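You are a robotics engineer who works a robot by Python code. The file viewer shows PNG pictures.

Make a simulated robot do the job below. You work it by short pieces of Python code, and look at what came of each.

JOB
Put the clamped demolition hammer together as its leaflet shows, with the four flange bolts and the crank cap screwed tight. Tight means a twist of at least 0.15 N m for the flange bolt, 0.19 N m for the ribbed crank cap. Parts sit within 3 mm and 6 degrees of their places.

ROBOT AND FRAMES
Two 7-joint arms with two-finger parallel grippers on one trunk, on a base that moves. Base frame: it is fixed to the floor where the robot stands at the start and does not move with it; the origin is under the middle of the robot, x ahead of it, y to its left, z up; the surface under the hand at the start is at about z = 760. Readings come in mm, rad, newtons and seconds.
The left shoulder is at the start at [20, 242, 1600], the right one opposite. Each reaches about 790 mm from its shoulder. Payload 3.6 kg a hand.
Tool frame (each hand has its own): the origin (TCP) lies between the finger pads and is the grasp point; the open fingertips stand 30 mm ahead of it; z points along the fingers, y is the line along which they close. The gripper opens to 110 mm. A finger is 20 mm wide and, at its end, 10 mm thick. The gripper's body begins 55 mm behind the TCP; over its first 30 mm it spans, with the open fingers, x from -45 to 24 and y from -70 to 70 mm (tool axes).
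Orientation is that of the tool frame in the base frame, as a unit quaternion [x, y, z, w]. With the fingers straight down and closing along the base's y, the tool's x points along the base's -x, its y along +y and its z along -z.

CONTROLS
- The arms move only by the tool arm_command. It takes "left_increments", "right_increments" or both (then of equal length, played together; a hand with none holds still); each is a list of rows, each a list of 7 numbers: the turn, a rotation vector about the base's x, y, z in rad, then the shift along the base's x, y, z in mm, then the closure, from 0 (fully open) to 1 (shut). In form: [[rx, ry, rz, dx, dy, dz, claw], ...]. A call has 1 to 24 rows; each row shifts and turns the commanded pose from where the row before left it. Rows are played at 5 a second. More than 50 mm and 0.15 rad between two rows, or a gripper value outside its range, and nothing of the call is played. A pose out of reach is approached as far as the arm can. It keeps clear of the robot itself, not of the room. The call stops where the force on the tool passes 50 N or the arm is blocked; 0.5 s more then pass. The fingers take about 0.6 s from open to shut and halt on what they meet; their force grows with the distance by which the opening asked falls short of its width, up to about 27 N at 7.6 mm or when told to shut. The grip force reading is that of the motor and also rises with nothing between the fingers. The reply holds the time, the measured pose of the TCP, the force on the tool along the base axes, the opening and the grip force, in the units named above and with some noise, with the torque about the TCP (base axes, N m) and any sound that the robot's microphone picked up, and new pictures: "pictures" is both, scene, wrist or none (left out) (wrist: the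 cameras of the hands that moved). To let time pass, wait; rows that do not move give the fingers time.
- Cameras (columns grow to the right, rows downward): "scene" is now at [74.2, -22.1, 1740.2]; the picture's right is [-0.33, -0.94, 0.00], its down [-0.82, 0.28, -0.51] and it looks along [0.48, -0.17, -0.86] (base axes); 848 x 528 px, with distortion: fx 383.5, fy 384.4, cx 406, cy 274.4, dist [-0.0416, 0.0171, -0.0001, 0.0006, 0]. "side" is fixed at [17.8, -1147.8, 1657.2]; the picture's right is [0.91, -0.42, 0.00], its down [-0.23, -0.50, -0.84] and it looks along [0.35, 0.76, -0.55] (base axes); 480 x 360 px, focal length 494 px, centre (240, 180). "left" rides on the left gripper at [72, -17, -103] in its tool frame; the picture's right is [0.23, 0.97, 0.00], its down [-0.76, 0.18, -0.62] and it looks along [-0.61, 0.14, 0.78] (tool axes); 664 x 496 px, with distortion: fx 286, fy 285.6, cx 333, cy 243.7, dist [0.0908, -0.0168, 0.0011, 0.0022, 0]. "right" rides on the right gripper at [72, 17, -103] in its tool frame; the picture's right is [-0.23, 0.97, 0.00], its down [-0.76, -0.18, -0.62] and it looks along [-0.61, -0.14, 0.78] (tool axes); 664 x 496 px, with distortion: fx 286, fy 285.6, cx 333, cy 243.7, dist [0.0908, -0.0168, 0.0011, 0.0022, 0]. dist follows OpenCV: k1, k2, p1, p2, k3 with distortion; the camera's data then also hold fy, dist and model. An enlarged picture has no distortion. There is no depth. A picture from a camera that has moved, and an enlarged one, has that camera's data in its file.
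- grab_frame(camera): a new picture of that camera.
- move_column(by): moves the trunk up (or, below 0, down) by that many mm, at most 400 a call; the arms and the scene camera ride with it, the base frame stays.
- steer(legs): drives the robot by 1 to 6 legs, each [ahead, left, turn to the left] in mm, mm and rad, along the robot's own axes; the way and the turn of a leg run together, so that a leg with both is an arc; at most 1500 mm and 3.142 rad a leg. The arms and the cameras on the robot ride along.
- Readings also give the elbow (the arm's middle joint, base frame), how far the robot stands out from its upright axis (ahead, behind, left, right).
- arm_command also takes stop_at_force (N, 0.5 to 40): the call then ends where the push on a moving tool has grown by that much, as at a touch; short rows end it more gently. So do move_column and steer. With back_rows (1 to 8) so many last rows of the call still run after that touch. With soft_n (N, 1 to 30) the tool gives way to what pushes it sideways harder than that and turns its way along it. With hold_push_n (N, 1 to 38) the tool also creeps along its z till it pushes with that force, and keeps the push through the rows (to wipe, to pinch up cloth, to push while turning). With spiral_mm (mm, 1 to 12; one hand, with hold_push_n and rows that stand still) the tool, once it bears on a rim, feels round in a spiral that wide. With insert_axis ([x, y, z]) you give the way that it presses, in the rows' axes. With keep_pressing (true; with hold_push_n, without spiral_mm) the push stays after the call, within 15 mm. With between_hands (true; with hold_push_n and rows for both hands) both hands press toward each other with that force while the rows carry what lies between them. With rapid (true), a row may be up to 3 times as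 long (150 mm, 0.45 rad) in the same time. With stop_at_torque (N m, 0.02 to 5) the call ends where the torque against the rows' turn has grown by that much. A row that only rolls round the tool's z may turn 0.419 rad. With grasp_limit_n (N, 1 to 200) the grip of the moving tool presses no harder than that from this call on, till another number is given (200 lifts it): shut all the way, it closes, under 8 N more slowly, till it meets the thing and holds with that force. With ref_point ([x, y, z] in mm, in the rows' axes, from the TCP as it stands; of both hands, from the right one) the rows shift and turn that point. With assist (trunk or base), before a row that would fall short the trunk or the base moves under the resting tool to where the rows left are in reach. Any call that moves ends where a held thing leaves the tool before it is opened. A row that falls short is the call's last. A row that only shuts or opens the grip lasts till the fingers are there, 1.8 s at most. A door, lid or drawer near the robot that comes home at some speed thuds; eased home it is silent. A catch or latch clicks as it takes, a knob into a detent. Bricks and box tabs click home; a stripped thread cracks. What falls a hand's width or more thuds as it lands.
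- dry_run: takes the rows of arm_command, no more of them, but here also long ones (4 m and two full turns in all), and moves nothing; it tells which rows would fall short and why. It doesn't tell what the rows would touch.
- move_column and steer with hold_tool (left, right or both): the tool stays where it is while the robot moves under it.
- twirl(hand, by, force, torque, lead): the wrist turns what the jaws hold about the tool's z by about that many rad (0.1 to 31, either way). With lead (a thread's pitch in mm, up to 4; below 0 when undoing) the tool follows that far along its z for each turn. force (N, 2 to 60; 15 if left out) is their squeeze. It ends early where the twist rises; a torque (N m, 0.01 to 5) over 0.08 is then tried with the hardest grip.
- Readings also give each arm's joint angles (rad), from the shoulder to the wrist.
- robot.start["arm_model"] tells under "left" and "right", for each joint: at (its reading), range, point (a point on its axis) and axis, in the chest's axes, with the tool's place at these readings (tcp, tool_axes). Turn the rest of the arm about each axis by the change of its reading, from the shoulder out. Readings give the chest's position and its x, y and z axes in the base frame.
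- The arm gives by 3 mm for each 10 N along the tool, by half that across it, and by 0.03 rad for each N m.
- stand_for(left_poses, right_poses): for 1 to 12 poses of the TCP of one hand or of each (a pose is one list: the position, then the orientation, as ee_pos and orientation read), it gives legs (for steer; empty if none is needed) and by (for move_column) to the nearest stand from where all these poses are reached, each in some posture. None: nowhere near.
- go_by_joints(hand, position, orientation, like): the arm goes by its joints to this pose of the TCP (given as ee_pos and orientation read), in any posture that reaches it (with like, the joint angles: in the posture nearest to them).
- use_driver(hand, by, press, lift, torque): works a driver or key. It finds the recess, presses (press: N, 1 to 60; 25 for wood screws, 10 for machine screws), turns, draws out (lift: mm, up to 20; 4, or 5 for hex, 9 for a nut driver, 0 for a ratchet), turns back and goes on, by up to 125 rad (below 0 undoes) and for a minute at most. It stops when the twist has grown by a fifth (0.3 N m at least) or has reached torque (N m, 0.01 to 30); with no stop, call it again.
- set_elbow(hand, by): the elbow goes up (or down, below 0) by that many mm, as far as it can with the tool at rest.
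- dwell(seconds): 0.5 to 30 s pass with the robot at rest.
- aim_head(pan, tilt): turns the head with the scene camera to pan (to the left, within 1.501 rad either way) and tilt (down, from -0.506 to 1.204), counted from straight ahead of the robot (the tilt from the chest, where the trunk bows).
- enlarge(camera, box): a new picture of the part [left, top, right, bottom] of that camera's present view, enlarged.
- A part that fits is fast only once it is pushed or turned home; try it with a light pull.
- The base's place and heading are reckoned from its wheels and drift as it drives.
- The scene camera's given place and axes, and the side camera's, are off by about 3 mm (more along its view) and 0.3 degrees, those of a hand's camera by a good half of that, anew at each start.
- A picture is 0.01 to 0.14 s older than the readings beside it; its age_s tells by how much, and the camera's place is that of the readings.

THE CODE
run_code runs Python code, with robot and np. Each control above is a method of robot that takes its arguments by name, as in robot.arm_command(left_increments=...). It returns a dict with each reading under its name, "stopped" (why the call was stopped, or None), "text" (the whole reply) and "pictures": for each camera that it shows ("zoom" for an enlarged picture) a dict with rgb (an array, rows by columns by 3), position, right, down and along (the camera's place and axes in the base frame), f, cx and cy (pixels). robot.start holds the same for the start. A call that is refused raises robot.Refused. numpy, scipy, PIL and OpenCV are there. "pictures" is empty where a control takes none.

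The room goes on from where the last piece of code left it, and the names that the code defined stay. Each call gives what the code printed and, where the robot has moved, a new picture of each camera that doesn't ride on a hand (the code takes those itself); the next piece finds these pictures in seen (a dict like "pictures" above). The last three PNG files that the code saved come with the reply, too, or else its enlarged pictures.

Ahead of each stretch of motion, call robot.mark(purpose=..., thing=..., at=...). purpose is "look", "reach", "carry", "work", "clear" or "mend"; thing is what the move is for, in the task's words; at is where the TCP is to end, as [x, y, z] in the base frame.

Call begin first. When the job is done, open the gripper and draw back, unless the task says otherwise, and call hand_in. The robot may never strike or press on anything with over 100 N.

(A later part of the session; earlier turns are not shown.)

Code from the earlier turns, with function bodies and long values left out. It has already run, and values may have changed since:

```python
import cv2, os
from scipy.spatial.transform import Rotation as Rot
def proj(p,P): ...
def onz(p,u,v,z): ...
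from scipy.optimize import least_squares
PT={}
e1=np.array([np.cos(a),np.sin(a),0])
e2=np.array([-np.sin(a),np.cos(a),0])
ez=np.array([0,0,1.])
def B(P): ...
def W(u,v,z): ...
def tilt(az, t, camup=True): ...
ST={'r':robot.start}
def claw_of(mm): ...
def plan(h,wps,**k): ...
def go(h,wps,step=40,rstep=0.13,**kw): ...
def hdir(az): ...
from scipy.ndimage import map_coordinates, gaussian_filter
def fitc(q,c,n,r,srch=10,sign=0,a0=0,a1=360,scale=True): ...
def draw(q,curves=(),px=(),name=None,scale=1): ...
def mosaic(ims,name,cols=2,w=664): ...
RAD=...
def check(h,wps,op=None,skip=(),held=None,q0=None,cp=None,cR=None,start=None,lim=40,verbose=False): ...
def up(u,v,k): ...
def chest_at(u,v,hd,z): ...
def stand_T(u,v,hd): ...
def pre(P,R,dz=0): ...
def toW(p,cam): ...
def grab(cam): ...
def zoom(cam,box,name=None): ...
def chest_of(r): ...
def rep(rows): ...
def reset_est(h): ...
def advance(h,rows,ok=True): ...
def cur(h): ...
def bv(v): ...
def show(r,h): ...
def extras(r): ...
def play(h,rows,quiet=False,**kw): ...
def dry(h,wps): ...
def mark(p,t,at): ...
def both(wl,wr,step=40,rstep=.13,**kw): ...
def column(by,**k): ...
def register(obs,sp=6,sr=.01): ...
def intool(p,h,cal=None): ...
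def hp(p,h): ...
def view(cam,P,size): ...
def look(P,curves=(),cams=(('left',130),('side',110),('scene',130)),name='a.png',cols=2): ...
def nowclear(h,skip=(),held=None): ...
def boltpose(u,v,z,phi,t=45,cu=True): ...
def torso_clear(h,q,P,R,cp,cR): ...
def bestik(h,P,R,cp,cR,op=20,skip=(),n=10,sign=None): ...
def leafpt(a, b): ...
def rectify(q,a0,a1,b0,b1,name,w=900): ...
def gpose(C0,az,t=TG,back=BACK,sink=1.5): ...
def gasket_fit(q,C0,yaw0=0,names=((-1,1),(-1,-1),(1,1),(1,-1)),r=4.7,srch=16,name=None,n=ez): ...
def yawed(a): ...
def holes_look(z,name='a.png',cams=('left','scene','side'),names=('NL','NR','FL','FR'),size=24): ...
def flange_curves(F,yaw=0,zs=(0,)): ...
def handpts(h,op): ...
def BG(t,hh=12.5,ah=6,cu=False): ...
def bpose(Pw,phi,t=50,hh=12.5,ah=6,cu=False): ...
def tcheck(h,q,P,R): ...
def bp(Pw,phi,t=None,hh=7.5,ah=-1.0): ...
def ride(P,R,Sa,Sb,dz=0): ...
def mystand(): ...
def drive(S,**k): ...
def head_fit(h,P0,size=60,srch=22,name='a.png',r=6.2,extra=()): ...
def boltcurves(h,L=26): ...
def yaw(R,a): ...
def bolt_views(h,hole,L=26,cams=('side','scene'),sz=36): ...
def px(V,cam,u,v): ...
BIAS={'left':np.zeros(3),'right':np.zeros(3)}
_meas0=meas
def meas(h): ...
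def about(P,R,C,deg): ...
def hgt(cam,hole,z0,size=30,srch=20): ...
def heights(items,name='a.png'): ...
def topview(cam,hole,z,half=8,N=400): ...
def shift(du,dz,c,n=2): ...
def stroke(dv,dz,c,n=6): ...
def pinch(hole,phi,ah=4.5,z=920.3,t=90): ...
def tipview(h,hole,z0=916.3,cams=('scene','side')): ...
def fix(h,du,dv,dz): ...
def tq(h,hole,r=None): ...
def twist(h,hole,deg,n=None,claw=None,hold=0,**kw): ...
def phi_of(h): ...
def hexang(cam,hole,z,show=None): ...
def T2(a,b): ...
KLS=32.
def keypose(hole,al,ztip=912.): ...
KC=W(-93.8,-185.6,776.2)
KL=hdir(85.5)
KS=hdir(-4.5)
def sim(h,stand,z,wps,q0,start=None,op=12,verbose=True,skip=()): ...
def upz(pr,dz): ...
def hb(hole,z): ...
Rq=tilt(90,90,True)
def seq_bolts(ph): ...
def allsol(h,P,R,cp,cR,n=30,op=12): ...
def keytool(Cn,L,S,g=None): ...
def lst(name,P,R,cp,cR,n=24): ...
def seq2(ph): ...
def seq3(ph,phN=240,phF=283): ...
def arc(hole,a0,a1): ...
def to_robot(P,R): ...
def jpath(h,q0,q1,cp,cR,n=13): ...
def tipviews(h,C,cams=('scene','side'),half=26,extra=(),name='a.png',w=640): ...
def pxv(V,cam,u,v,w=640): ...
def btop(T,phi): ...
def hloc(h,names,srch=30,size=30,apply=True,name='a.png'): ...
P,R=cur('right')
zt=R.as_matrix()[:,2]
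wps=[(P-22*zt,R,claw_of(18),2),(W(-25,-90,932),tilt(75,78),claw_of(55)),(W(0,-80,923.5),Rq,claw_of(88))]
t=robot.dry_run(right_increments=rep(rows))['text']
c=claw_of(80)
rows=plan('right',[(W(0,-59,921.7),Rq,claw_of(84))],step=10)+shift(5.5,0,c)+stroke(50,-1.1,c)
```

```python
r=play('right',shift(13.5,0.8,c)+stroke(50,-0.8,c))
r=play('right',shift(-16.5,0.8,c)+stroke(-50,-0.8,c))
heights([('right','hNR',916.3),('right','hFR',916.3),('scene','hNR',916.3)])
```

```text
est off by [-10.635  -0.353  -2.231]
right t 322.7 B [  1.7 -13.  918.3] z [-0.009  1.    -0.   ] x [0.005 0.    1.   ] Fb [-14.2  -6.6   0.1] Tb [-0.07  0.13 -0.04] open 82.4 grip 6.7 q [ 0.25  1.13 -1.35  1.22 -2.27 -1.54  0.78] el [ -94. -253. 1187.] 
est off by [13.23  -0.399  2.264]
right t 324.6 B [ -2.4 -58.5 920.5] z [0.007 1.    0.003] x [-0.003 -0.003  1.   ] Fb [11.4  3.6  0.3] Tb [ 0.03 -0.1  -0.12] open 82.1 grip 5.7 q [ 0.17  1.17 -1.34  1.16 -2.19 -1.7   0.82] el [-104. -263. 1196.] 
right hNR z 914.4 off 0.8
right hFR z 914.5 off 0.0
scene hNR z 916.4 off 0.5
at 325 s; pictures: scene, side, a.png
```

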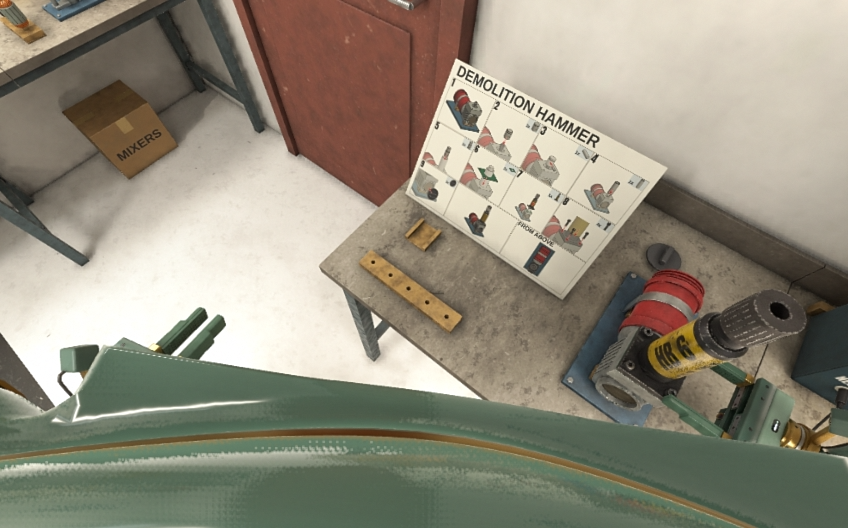

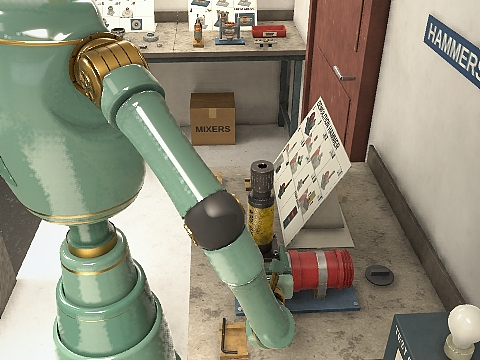

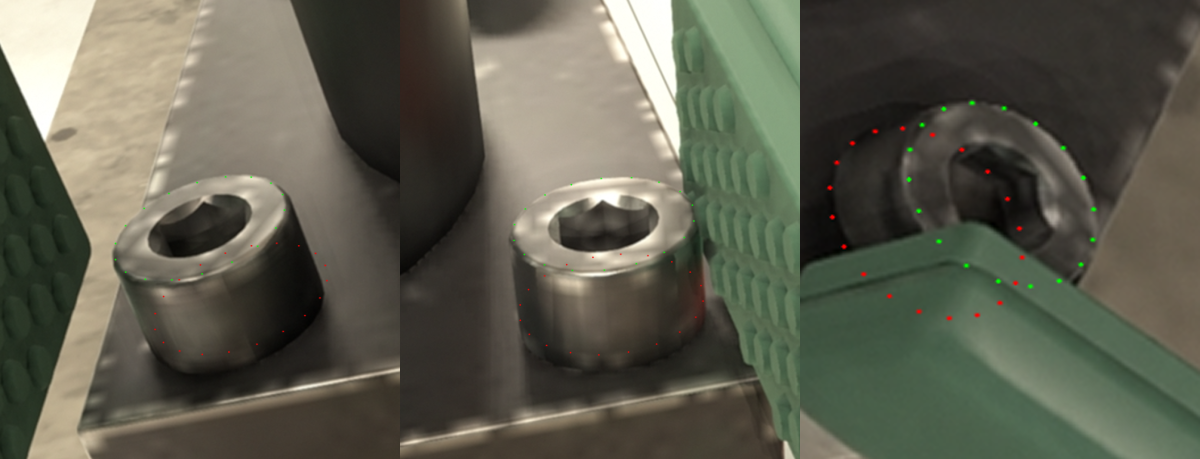

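```python
for k in('NR','FR'): PT['t'+k]=hb('h'+k,916.3)
def hexview(cam,k,half=5.5,N=440,srch=25,z=916.3,guess=None):
    C=np.r_[PT['h'+k][:2],z]; q=view(cam,C,24); c1,s1,e,uv=fitc(q,C,ez,6.25,srch,0,scale=False); C2=onz(q,*c1,z)
    g=np.linspace(-half,half,N); X=C2-0.45*ez+(-g[:,None,None])*e1+(-g[None,:,None])*e2
    uv=proj(q,X.reshape(-1,3)).reshape(N,N,2).astype(np.float32)
    im=cv2.remap(np.asarray(q['rgb']).astype(np.uint8),uv[...,0],uv[...,1],cv2.INTER_CUBIC); im=np.clip(255*(im/255.)**.65,0,255).astype(np.uint8)
    s=N/(2*half); c0=(N-1)/2; P2=lambda r,a:(int((c0-r*s*np.sin(np.radians(a)))*8),int((c0-r*s*np.cos(np.radians(a)))*8))
    for a in range(0,360,10):
        cv2.line(im,P2(4.6 if a%30 else 4.2,a),P2(5.2,a),(255,255,0),1,cv2.LINE_AA,3)
        if a%30==0: x,y=P2(4.9,a); cv2.putText(im,str(a),(x//8-10,y//8+4),0,.4,(0,255,255),1)
    if guess is not None:
        for a in np.arange(6)*60+guess: cv2.line(im,P2(3.5,a),P2(3.5,a+60),(255,0,0),1,cv2.LINE_AA,3)
    return im
mosaic([hexview('right','NR'),hexview('right','FR'),hexview('scene','NR'),hexview('scene','NL'),hexview('scene','FL'),hexview('right','FL')],'a.png',3,w=600)
```

```text
at 325 s; pictures: a.png
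```

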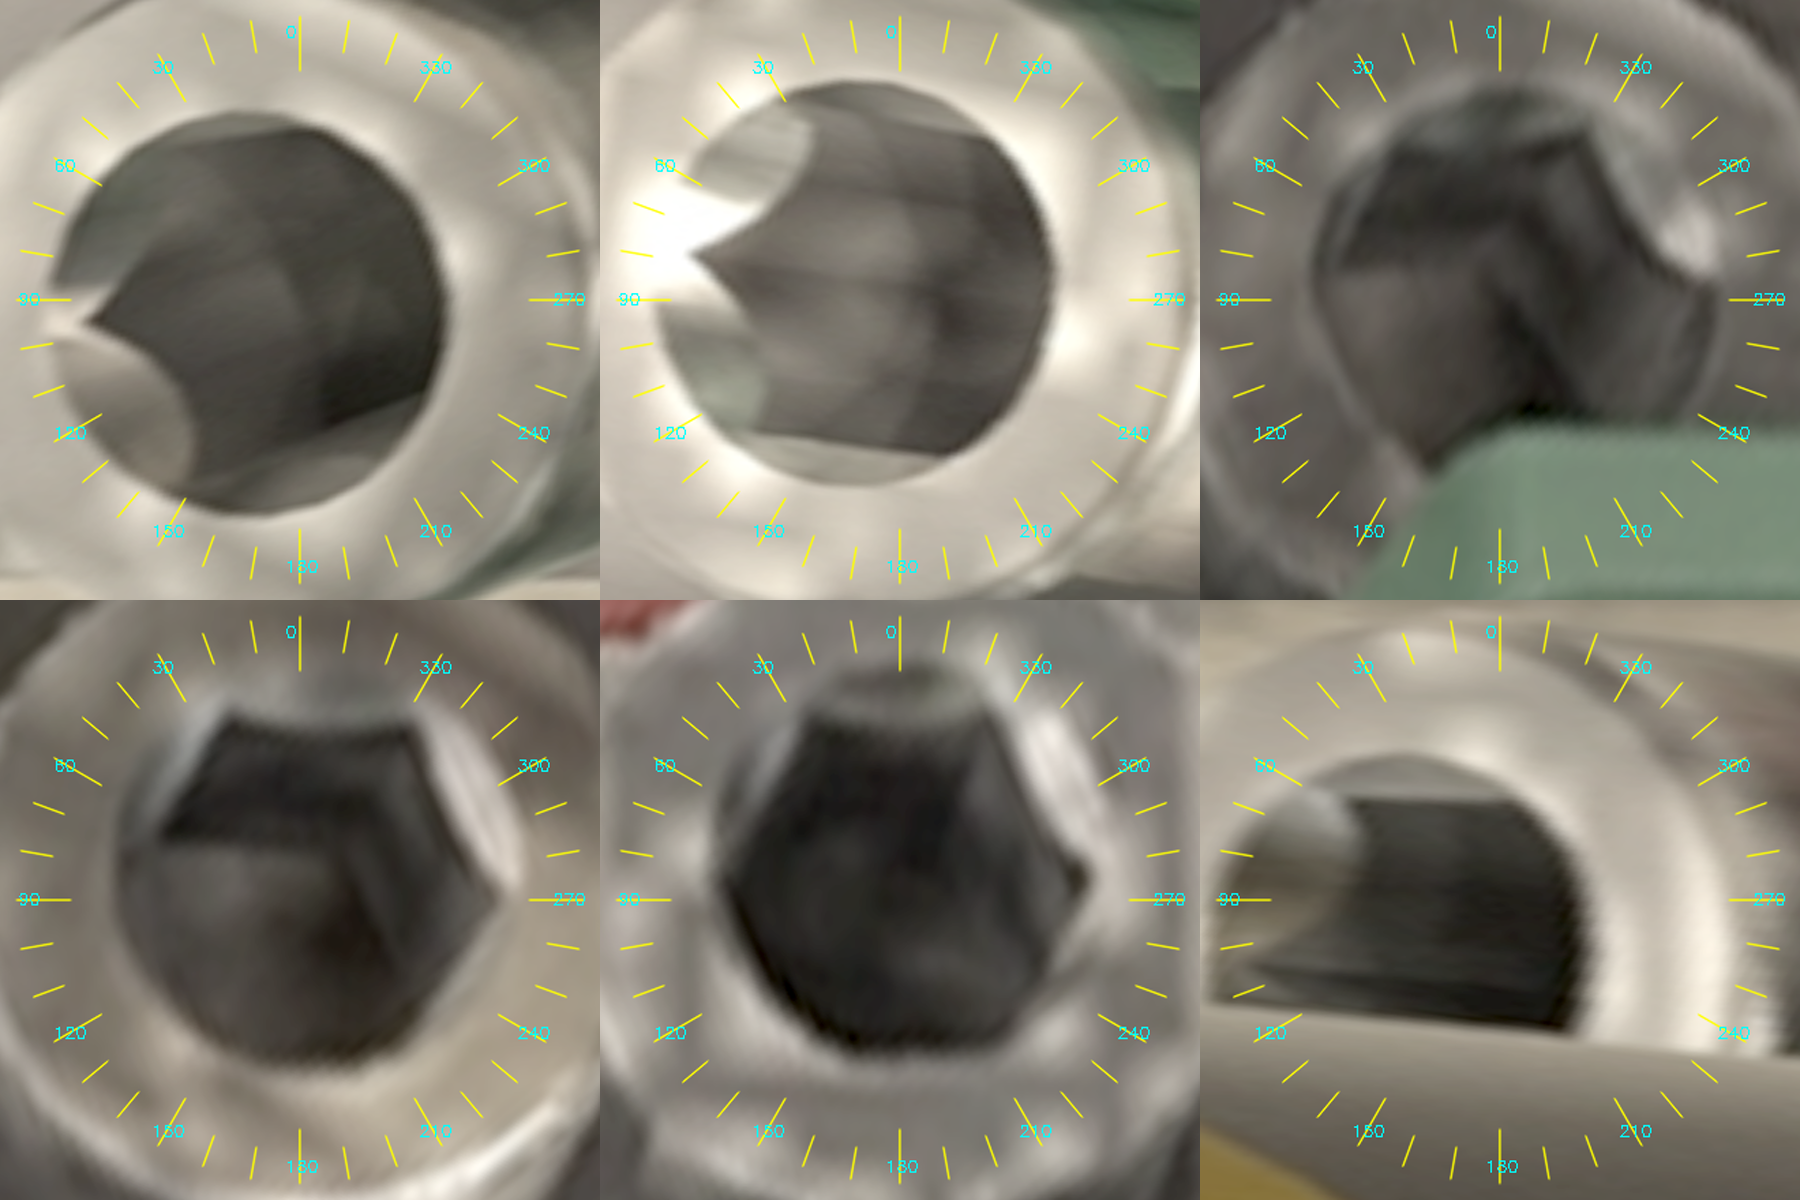

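```python
HEX={'NR':333.5,'FR':320.5,'FL':30.5,'NL':268.5}
KX=-1; KG=52.; KD=5.3
Pk,Rk=keytool(KC,KL,KS); zk=Rk.as_matrix()[:,2]; print(B(Pk),bv(zk),B(KC+KG*KL))
mark('clear','flange bolt',W(0,-90,925))
r=play('right',shift(9,0.8,claw_of(87),2),quiet=True); reset_est('right'); show(r,'right')
wps=[(W(0,-92,925),Rq,claw_of(87)),(W(-60,-135,900),Rot.from_rotvec(0.55*(Rk*Rq.inv()).as_rotvec())*Rq,claw_of(45)),(Pk-45*zk,Rk,claw_of(15)),(Pk-16*zk,Rk,claw_of(15),2)]
check('right',wps,verbose=True); rows=plan('right',wps,step=36,rstep=.13); t=robot.dry_run(right_increments=rep(rows[:24]))['text']; print(len(rows),t)
```

```text
[-102.  -132.8  797.6] [ 0.498 -0.039 -0.866] [ -89.7 -133.8  776.2]
est off by [-5.626  1.456 -0.588]
right t 325.5 B [  0.8 -59.2 920.7] z [0.    1.    0.003] x [-0.003 -0.003  1.   ] Fb [-0.2 -0.9 -0.2] Tb [0.01 0.01 0.  ] open 87.1 grip 0.0 q [ 0.18  1.16 -1.34  1.13 -2.2  -1.72  0.84] el [ -98. -261. 1192.] 
0 [  0.3 -79.  923.3] [ 0.16  1.17 -1.33  1.08 -2.16 -1.79  0.89] el [-104. -267. 1193.] 
4 [ -12.9 -101.2  919.6] [-0.    1.17 -1.31  1.15 -1.9  -1.81  0.97] el [-123. -280. 1194.] 
8 [ -28.3 -112.3  913.2] [-0.15  1.19 -1.28  1.32 -1.63 -1.76  1.  ] el [-140. -292. 1198.] 
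12 [ -43.7 -123.3  906.8] [-0.28  1.21 -1.25  1.51 -1.36 -1.7   1.02] el [-151. -302. 1207.] 
16 [ -59.1 -134.3  900.4] [-0.37  1.23 -1.22  1.72 -1.09 -1.65  1.04] el [-156. -309. 1218.] 
20 [ -79.  -133.8  881.3] [-0.42  1.22 -1.18  1.88 -0.81 -1.57  1.05] el [-162. -311. 1216.] 
24 [ -99.2 -132.6  861.4] [-0.43  1.21 -1.12  2.01 -0.51 -1.49  1.06] el [-164. -311. 1214.] 
28 [-119.4 -131.3  841.5] [-0.41  1.21 -1.06  2.08 -0.18 -1.37  1.08] el [-160. -309. 1215.] 
ik err 0.001 q [-0.35  1.17 -1.06  1.98 -0.11 -1.24  1.04]
   ('fing', 'key') (1.0, [-110.0, -132.0, 811.0])
   ('fing', 'barrel') (8.2, [0.0, -79.0, 923.0])
   ('fing', 'table') (17.2, [-110.0, -132.0, 811.0])
   ('fing', 'house') (21.2, [0.0, -79.0, 923.0])
26 every row is in reach
at 325 s; pictures: scene, side
```

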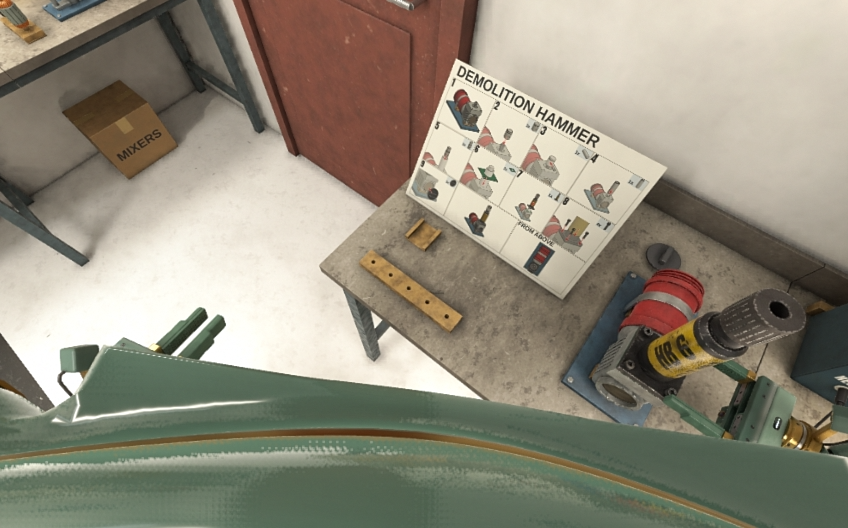

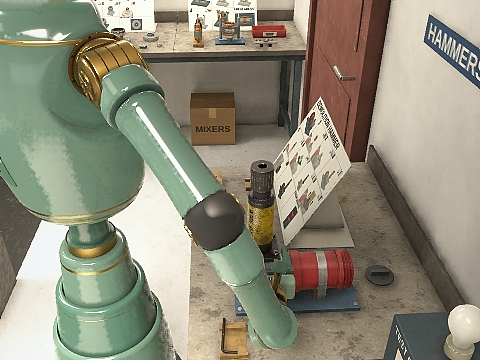

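```python
mark('reach','hex key',Pk)
BIAS['right']=-1.2*e1-0.3*e2-1.3*ez
r=play('right',rows)
def keypts(Cn,L,S,Ll=92.,Ls=None):
    Ls=Ls or KLS; N=np.cross(S,L); out=[]
    for a in np.radians(np.arange(6)*60):
        out+=[Cn+t*L+3.46*(np.cos(a)*S+np.sin(a)*N) for t in np.linspace(14,Ll,7)]+[Cn+t*S+3.46*(np.cos(a)*L+np.sin(a)*N) for t in np.linspace(14,Ls,3)]
    return np.array(out)
cr=[W(u,v,773) for u in(-99.2,-39.6) for v in(-111,-118.7,-185.3,-193)]
q=view('right',KC+25*KL+10*KS,90); draw(q,[keypts(KC,KL,KS),cr],name='b.png',scale=2)
V=tipviews('right',KC+KG*KL+6*ez,cams=('side',),half=30,extra=[keypts(KC,KL,KS)])
```

```text
right t 332.0 B [-110.3 -132.1  811.8] z [ 0.499 -0.039 -0.866] x [-0.079 -0.997 -0.001] Fb [ 0.3 -0.6 -0.7] Tb [-0.04 -0.01  0.01] open 15.1 grip 0.1 q [-0.35  1.17 -1.06  1.98 -0.12 -1.24  1.05] el [-158. -301. 1201.]
at 332 s; pictures: scene, side, b.png, a.png
```

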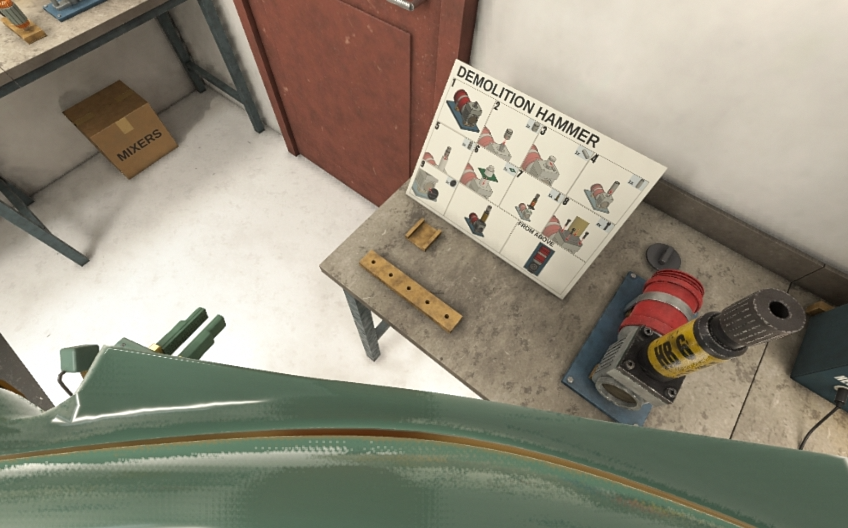

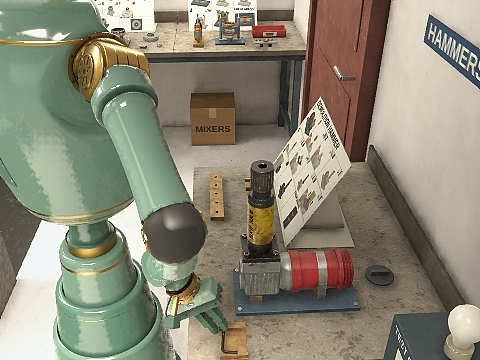

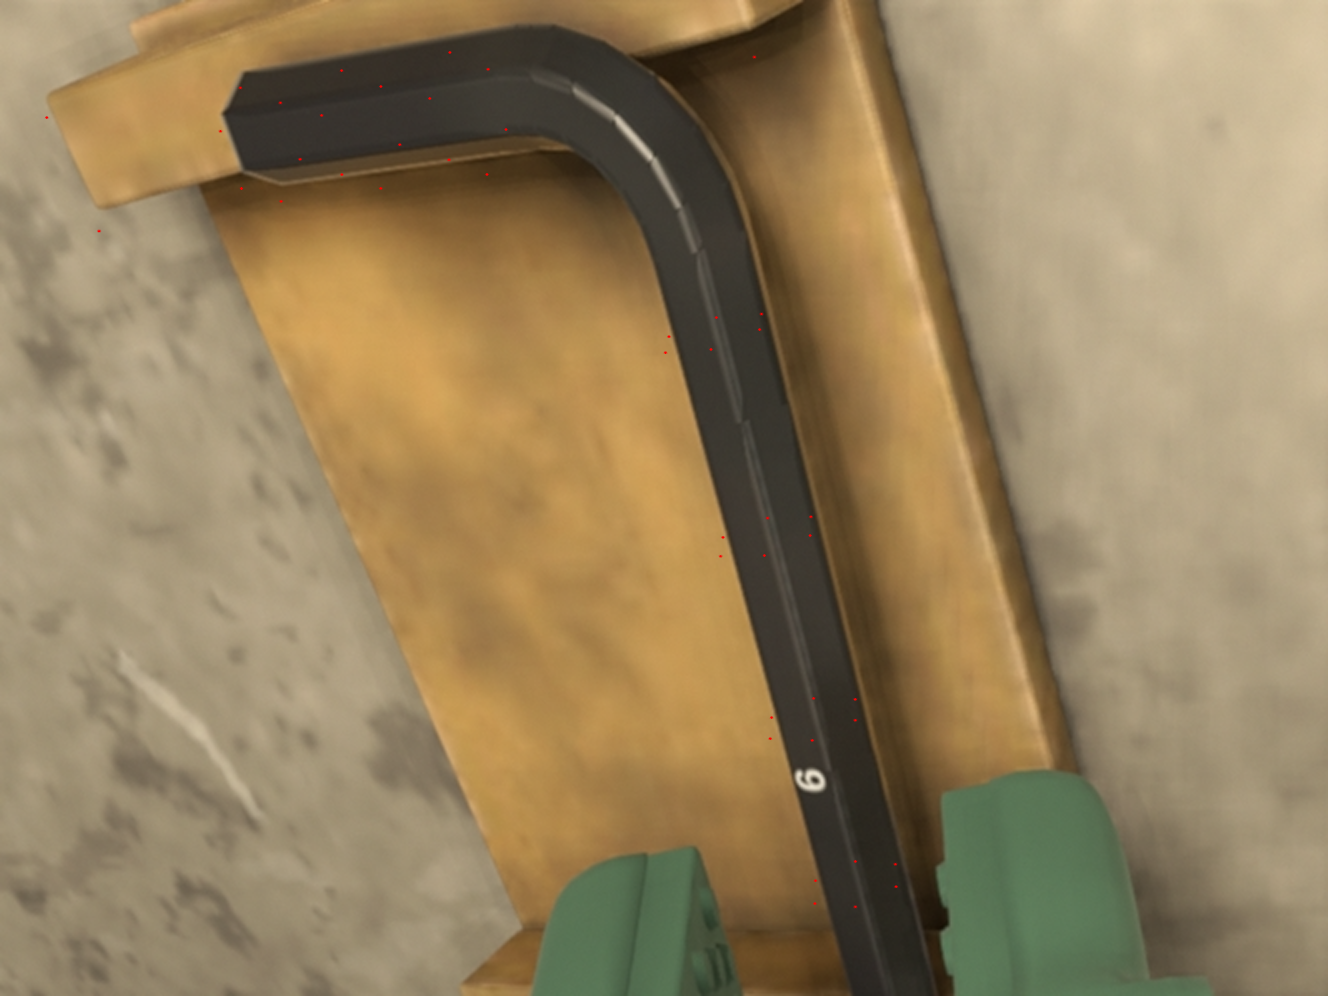

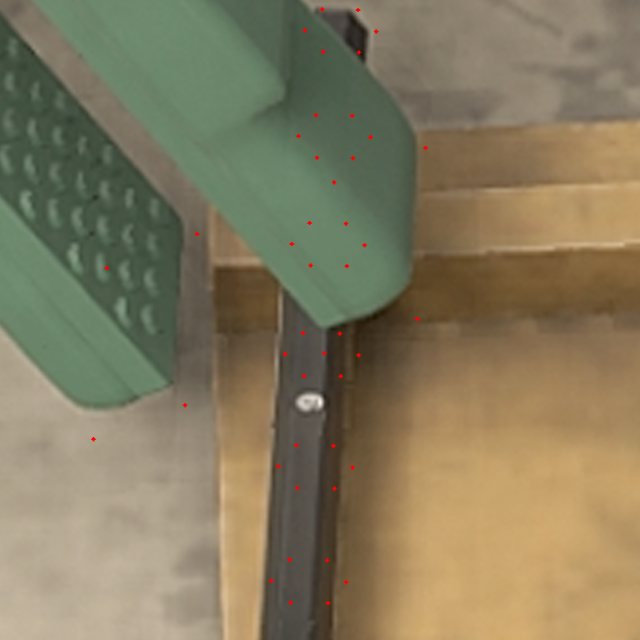

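```python
P,R=cur('right'); o=ST['r']['right_opening']/2+0.85
qk=view('right',KC+25*KL+10*KS,90)
# features: bar2 far corners (top), key number, short-leg end vertices (top flat)
feat=[(W(-39.5,-192.7,773),(47,97)),(W(-39.5,-185.3,773.1),(104,208)),(PT['keynum']*0+W(-90.5,-141.2,779.5),(809,779))]
for X,p in feat: print(np.array(up(*p,2))-proj(qk,X))
qd_,M=V['side']
fc=[([9.4,o,30],(170,382)),([9.4,-o,30],(328,327)),([-9.4,o,30],(182,218))]
def f(x):
    out=[(proj(qk,X-x)-up(*p,2))/2.5 for X,p in feat]
    out+=[(proj(qd_,P+x+R.apply(a))-np.array(pxv(V,'side',*p)[1:]))/1.2 for a,p in fc]
    return np.concatenate(out+[x/3])
s=least_squares(f,np.zeros(3)); print(bv(s.x),s.fun.round(1))
for p in [(305,450),(310,402),(297,630)]: print(B(onz(*pxv(V,'side',*p),776.2 if p[1]!=402 else 779.3)))
```

```text
[ -0.256 -12.475]
[  3.601 -11.601]
[  1.226 -10.906]
[-0.435  1.137  1.526] [ 0.8  0.5 -0.8  0.2 -0.3 -0.7  0.4 -0.  -0.3 -0.6  0.3  0.8  0.   0.4  0.5]
[ -91.5 -143.8  776.2]
[ -90.9 -140.8  779.3]
[ -92.9 -164.1  776.2]
at 332 s; pictures: 1587_zoom.png
```

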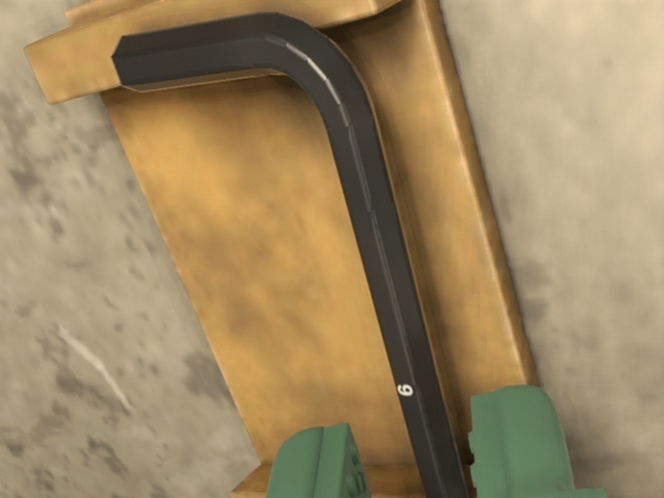

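```python
fix('right',*bv(s.x)); KC=W(-94.3,-185.6,776.2)
Pk,Rk=keytool(KC,KL,KS)
mark('reach','hex key',Pk)
r=go('right',[(Pk-9*zk,Rk,claw_of(12),2),(Pk,Rk,claw_of(12),4)],step=5,stop_at_force=4)
V=tipviews('right',KC+KG*KL,cams=('side','right'),half=22,extra=[keypts(KC,KL,KS)])
```

```text
BIAS [-1.527  0.806  0.101]
right t 334.2 B [-103.6 -132.5  797.3] z [ 0.501 -0.037 -0.865] x [-0.081 -0.997 -0.005] Fb [-0.  -1.   1.2] Tb [-0.01  0.04  0.  ] open 11.8 grip 0.1 q [-0.32  1.14 -1.06  1.91 -0.13 -1.18  1.03] el [-161. -296. 1194.] STOP stopped in row 7 (right hand): the force on the tool changed by as much as was asked; the commanded pose now lies on the row's line, as far along as the tool got
at 334 s; pictures: scene, side, a.png
```

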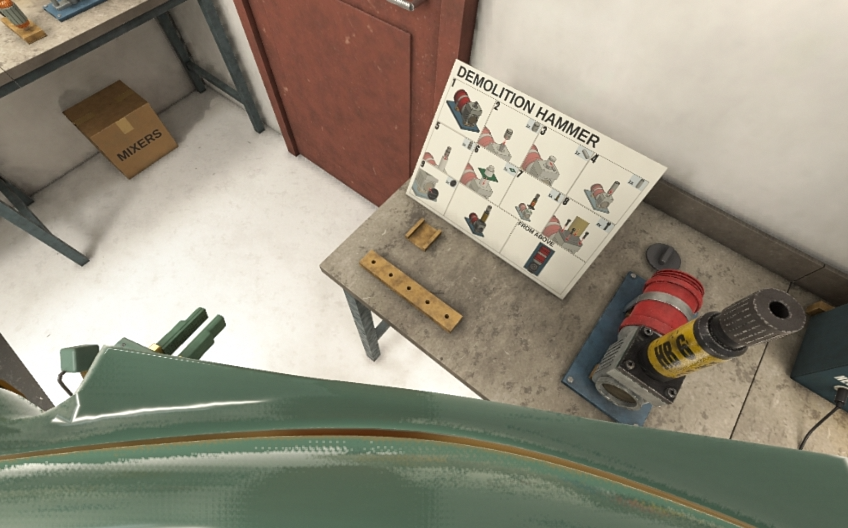

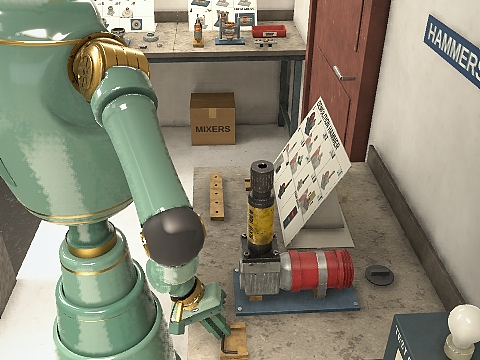

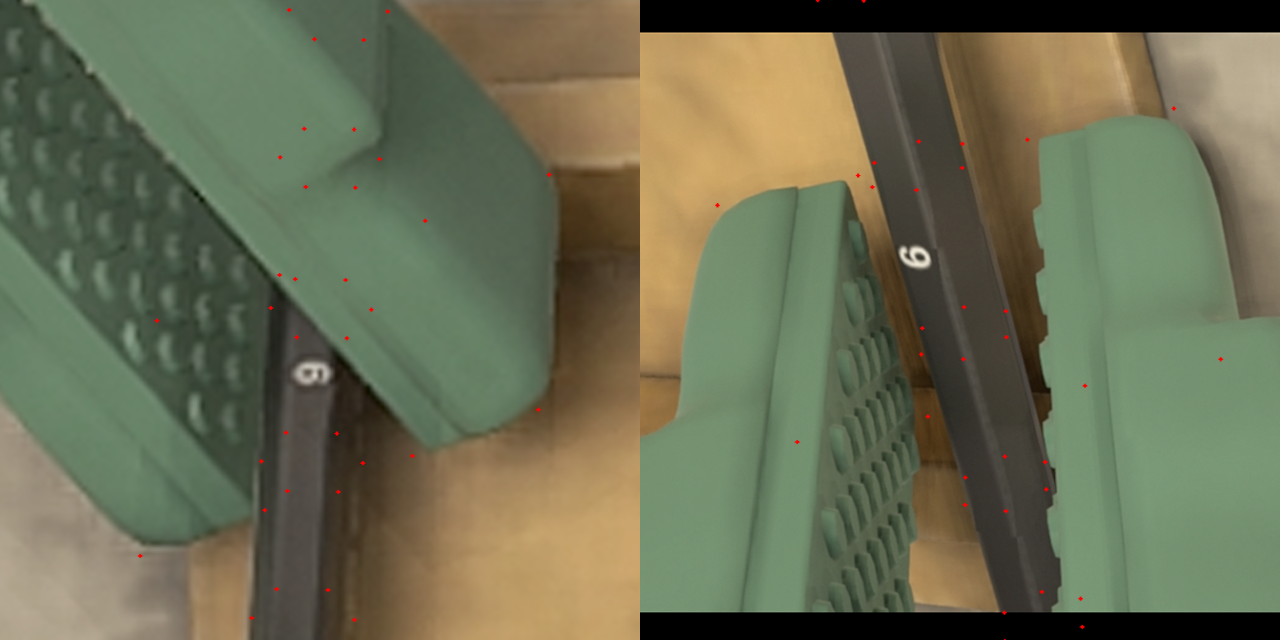

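```python
r=play('right',[[0,0,0,0,0,0.2,1.0]]+[[0,0,0,0,0,0,1.0]],grasp_limit_n=200)
P,R=cur('right'); KPICK=(P.copy(),R,BIAS['right'].copy(),_meas0('right')[0]); mark('carry','hex key',P+40*ez)
r=go('right',[(P+35*ez,R,1.0,3)],step=14)
P,R=cur('right')
Ct=np.array([KG,0,30-KD]); Lt=np.array([-1.,0,0]); St=Rk.inv().apply(KS); print(St)
def keyw(h='right'): P,R=cur(h); return P+R.apply(Ct),R.apply(Lt),R.apply(St)
Cw,Lw,Sw=keyw()
qk=view('right',Cw+22*Lw+12*Sw,80); draw(qk,[keypts(Cw,Lw,Sw)],name='b.png',scale=2)
V=tipviews('right',Cw+30*Lw+10*Sw,cams=('side',),half=45,extra=[keypts(Cw,Lw,Sw)],w=900)
```

```text
right t 334.9 B [-103.6 -132.5  797.5] z [ 0.501 -0.037 -0.865] x [-0.081 -0.997 -0.005] Fb [ 0.7 -0.1  0.7] Tb [-0.03 -0.03  0.03] open 5.4 grip 26.7 q [-0.32  1.14 -1.06  1.91 -0.13 -1.18  1.03] el [-161. -296. 1194.] 
right t 336.1 B [-103.3 -132.3  832.6] z [ 0.501 -0.037 -0.864] x [-0.081 -0.997 -0.004] Fb [-0.4  1.1 -1. ] Tb [-0.01  0.02  0.02] open 5.4 grip 27.1 q [-0.36  1.24 -1.04  2.05 -0.08 -1.26  1.05] el [-147. -305. 1218.] 
[ 0.    -0.866  0.5  ]
at 336 s; pictures: scene, side, b.png, a.png
```

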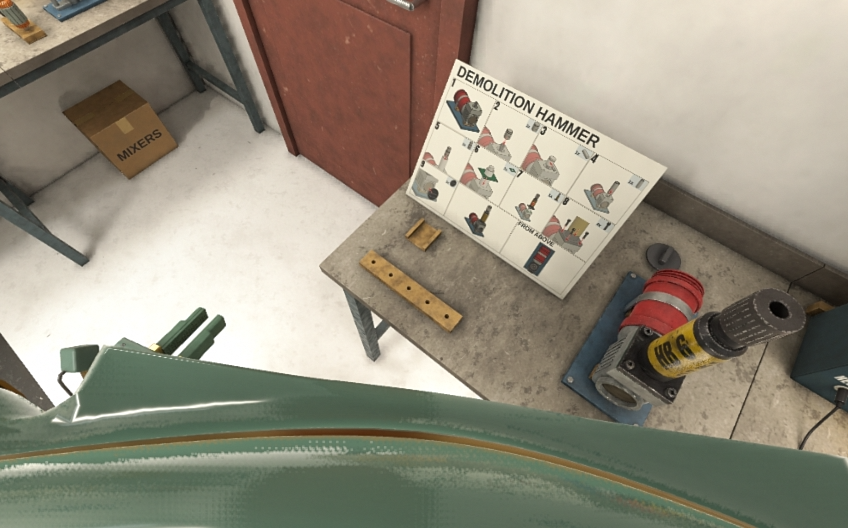

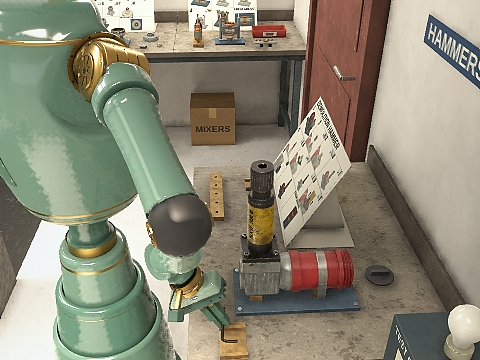

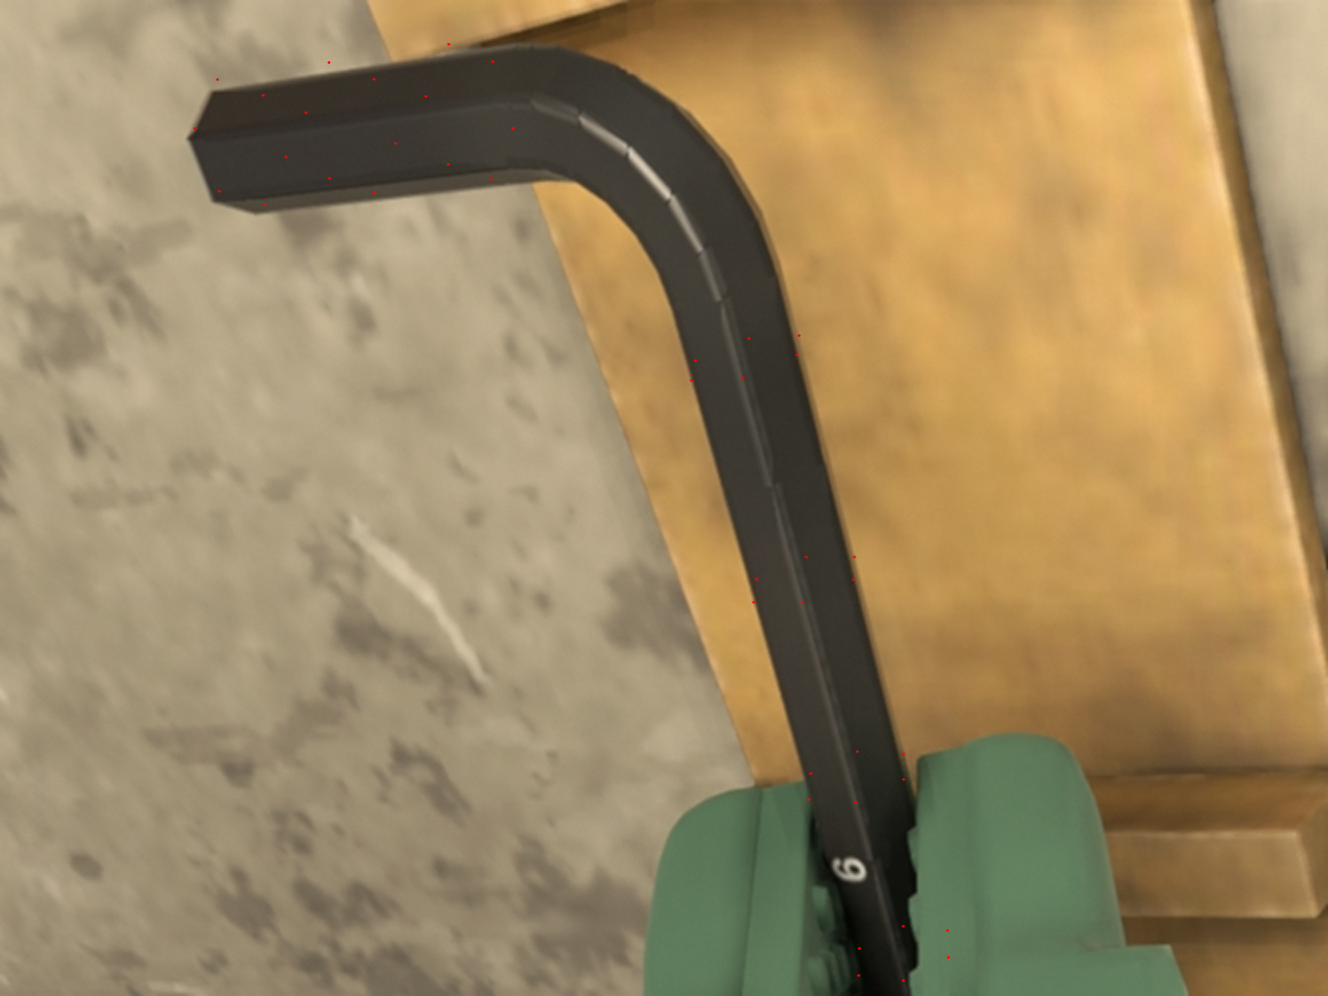

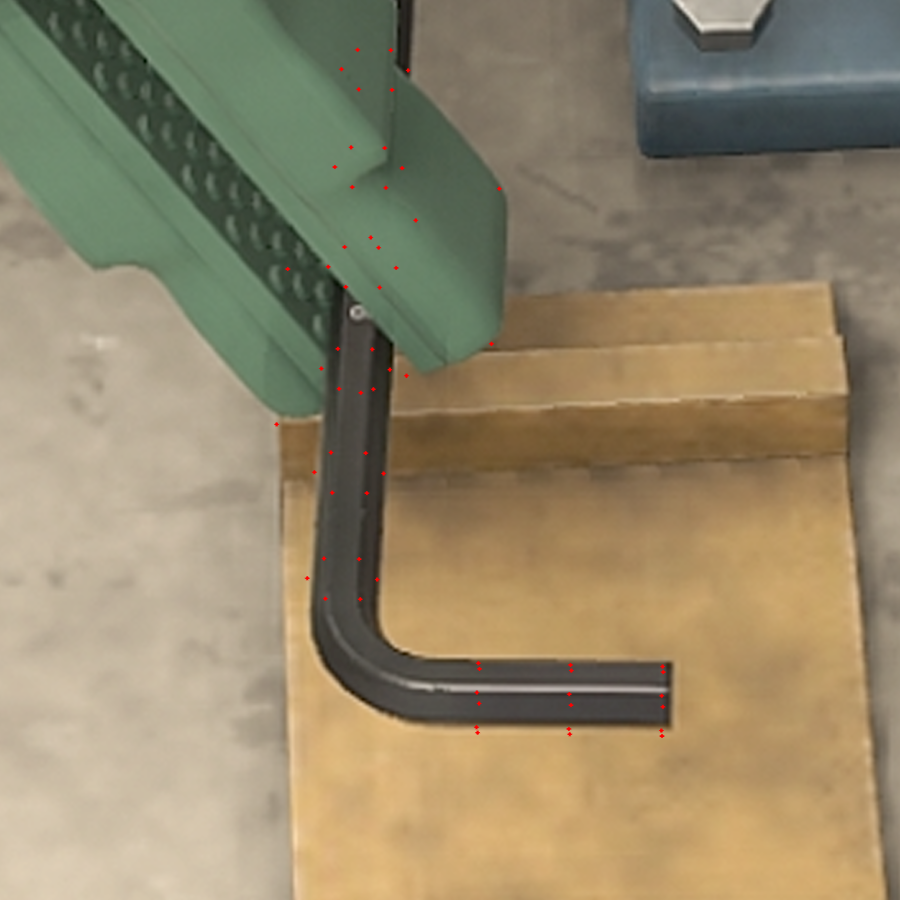

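```python
KEY=dict(C=np.array([51.4,0,24.7]),R=Rot.identity(),Ls=32.3)
St0=np.array([0,-0.8660254,0.5]); Lt0=np.array([-1.,0,0])
def keyt(K=None): K=K or KEY; return K['C'],K['R'].apply(Lt0),K['R'].apply(St0)
def keyw(h='right',K=None): P,R=cur(h); C,L,S=keyt(K); return P+R.apply(C),R.apply(L),R.apply(S)
def keysil(q,Cn,L,S,Ls,smax=None,tip=True):
    """3D points on the silhouette, with their tangents"""
    N=np.cross(S,L); pts=[]; A=np.radians(np.arange(6)*60)
    for ax,ot,ts in((L,S,np.linspace(15,33,7)),(S,L,np.linspace(15,(smax or Ls)-1.5,7))):
        offs=[3.464*(np.cos(a)*ot+np.sin(a)*N) for a in A]; m=Cn+ts.mean()*ax; n=np.cross(ax,m-q['position']); d=[o@n for o in offs]
        for k in(np.argmin(d),np.argmax(d)): pts+=[(Cn+t*ax+offs[k],ax,Cn+t*ax) for t in ts]
    if tip:
        E=Cn+Ls*S; Vs=[E+3.464*(np.cos(a)*L+np.sin(a)*N) for a in A]; vd=q['position']-E; endvis=vd@S>0
        for i in range(6):
            a,b=Vs[i],Vs[(i+1)%6]; fn=(a+b)/2-E
            if ((fn@vd)/np.linalg.norm(fn)/np.linalg.norm(vd)>0.15)!=endvis and abs((fn@vd)/np.linalg.norm(fn)/np.linalg.norm(vd))>.15: pts+=[(a+f*(b-a),(b-a)/3.464,E-3*S) for f in(.25,.5,.75)]
    return pts
def keyfit(q=None,smax=None,tip=True,name='a.png',srch=(14,6,3),apply=True):
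    P,R=cur('right'); Cw,Lw,Sw=keyw(); q=q or view('right',Cw+14*Lw+14*Sw,70)
    g=gaussian_filter(np.asarray(q['rgb'],float),[1,1,0]); x=np.zeros(5)
    def K_(x):
        Rr_=Rot.from_rotvec([x[3],x[4],0]); G=np.array([0,0,24.7]); return dict(C=G+Rr_.apply(KEY['C']-G)+x[:3],R=Rr_*KEY['R'],Ls=KEY['Ls'])
    for w in srch:
        pts=keysil(q,*keyw('right',K_(x)),KEY['Ls'],smax,tip); X=np.array([p[0] for p in pts]); uv=proj(q,X); t=proj(q,X+np.array([p[1] for p in pts]))-uv
        nn=np.stack([t[:,1],-t[:,0]],1); nn/=np.linalg.norm(nn,axis=1)[:,None]; nn*=np.sign(((uv-proj(q,np.array([p[2] for p in pts])))*nn).sum(1))[:,None]
        ss=np.arange(-w,w+.01,.25); f=lambda p: np.stack([map_coordinates(g[...,c],[p[:,1],p[:,0]],order=1,mode='nearest') for c in range(3)],1)
        G_=np.array([(f(uv+(s+1)*nn)-f(uv+(s-1)*nn)).mean(1) for s in ss]); G_=np.where(G_>0,G_,-G_*.6); k=G_.argmax(0); wt=np.clip(G_.max(0),0,15)/15; tgt=uv+ss[k][:,None]*nn
        def res(y):
            Xy=np.array([p[0] for p in keysil(q,*keyw('right',K_(y)),KEY['Ls'],smax,tip)])
            if len(Xy)!=len(X): return np.r_[np.ones(len(X))*9,y/[1,.15,1,.03,.03]]
            return np.r_[wt*((proj(q,Xy)-tgt)*nn).sum(1)/.6,y/[1,.15,1,.03,.03]]
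        s=least_squares(res,x,loss='soft_l1',x_scale=[1,1,1,.02,.02]); x=s.x
    K=K_(x); C,L,S=keyt(K); print('key d',x[:3].round(2),np.degrees(x[3:]).round(2),'rms',np.sqrt(np.mean(s.fun[:-5]**2)).round(2),'tip',(C+K['Ls']*S).round(2),'L',L.round(3),'S',S.round(3))
    if name: draw(q,[np.array([p[0] for p in keysil(q,*keyw('right',K),K['Ls'],smax,tip)])],px=[tgt],name=name,scale=1.5)
    if apply: KEY.update(K)
keyfit()
def ktool(tipP,al):
    """tool pose that puts the key's tip at tipP, short leg down, long leg toward al"""
    C,L,S=keyt(); Mt=np.stack([L,S,np.cross(L,S)],1); Lw=hdir(al); Mw=np.stack([Lw,-ez,np.cross(Lw,-ez)],1); R=Rot.from_matrix(Mw@Mt.T)
    return np.array(tipP)-R.apply(C+KEY['Ls']*S),R
def karc(k,a0,a1,n=3): return [(k+' over',*ktool(hb('h'+k,925),a0)),(k+str(a0),*ktool(hb('h'+k,912),a0))]+[(k+str(round(a)),*ktool(hb('h'+k,912),a)) for a in np.linspace(a0,a1,n)[1:]]+[('lift',*ktool(hb('h'+k,925),a1))]
P,R=cur('right'); zc=ST['r']['chest position'][2]
seqK=[('up',P+60*ez,R),('turn',*ktool(W(-60,-80,935),333))]+karc('NR',333.5,285)+[('via',*ktool(W(0,-50,930),305))]+karc('FR',320.5,283)+[('via',*ktool(W(50,0,935),350))]+karc('FL',30.5,-15)
res,q=sim('right',mystand(),zc,seqK,ST['r']['right_joint angles'],start=(P,R),op=6)
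```

```text
key d [-0.31 -0.54  3.34] [2.17 0.2 ] rms 0.59 tip [ 51.14 -29.1   42.94] L [-1.    -0.     0.004] S [ 0.002 -0.884  0.467]
up         e 0.000 torso  141 [-0.42  1.4  -1.01  2.29 -0.   -1.38  1.13] (78, 'body', 'barrel') el [-127. -314. 1265.]
turn       e 0.001 torso  152 [ 1.28  1.86 -2.51  1.92  0.58  0.8   1.42] (91, 'body', 'barrel') el [-174. -343. 1342.]
NR over    e 0.000 torso  237 [ 1.32  1.71 -2.51  1.94  0.83  0.72  1.29] (57, 'body', 'barrel') el [-132. -326. 1326.]
NR333.5    e 0.001 torso  238 [ 1.25  1.63 -2.51  1.9   0.89  0.81  1.21] (57, 'body', 'barrel') el [-114. -316. 1320.]
NR309      e 0.000 torso  186 [ 1.04  1.55 -2.5   2.1   1.44  1.22  0.61] (58, 'body', 'barrel') el [-100. -307. 1308.]
NR285      e 0.000 torso  142 [ 0.87  1.32 -2.45  2.25  1.57  1.94  0.23] (64, 'body', 'barrel') el [ -66. -270. 1259.]
lift       e 0.000 torso  140 [ 0.89  1.37 -2.46  2.29  1.57  1.91  0.21] (66, 'body', 'barrel') el [ -72. -278. 1270.]
via        e 0.001 torso  166 [ 1.1   1.67 -2.44  2.11  1.52  1.07  0.69] (63, 'body', 'barrel') el [-125. -322. 1328.]
FR over    e 0.000 torso  229 [ 1.15  1.64 -2.3   1.92  1.23  0.75  1.11] (57, 'body', 'barrel') el [-113. -316. 1323.]
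FR320.5    e 0.000 torso  251 [ 1.13  1.59 -2.33  1.87  1.24  0.81  1.09] (57, 'body', 'barrel') el [-101. -308. 1316.]
FR302      e 0.000 torso  231 [ 1.08  1.54 -2.39  2.05  1.66  1.14  0.64] (49, 'body', 'barrel') el [ -94. -302. 1307.]
FR283      e 0.000 torso  182 [ 1.01  1.39 -2.39  2.18  1.83  1.65  0.36] (38, 'cam', 'barrel') el [ -68. -278. 1281.]
lift       e 0.001 torso  180 [ 1.04  1.44 -2.39  2.23  1.84  1.62  0.34] (38, 'cam', 'barrel') el [ -76. -286. 1290.]
via        e 0.001 torso  199 [ 1.26  1.49 -2.19  1.62  0.21  0.77  1.96] (33, 'body', 'barrel') el [ -72. -287. 1308.]
FL over    e 0.000 torso  238 [ 1.35  1.08 -2.24  1.21 -0.4   1.37  1.94] (43, 'wrist', 'panel') el [   4. -189. 1279.]
FL30.5     e 0.000 torso  235 [ 1.3   1.05 -2.24  1.16 -0.38  1.38  1.9 ] (41, 'body', 'motor') el [   5. -182. 1270.]
FL8        e 0.000 torso  238 [ 1.24  1.28 -2.17  1.44 -0.05  0.97  1.99] (34, 'cam', 'barrel') el [ -31. -242. 1283.]
FL-15      e 0.000 torso  245 [ 1.04  1.44 -2.03  1.72  0.58  0.63  1.69] (21, 'body', 'barrel') el [ -67. -280. 1294.]
lift       e 0.000 torso  248 [ 1.07  1.48 -2.03  1.76  0.54  0.59  1.74] (21, 'body', 'barrel') el [ -73. -286. 1301.]
at 336 s; pictures: a.png
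```

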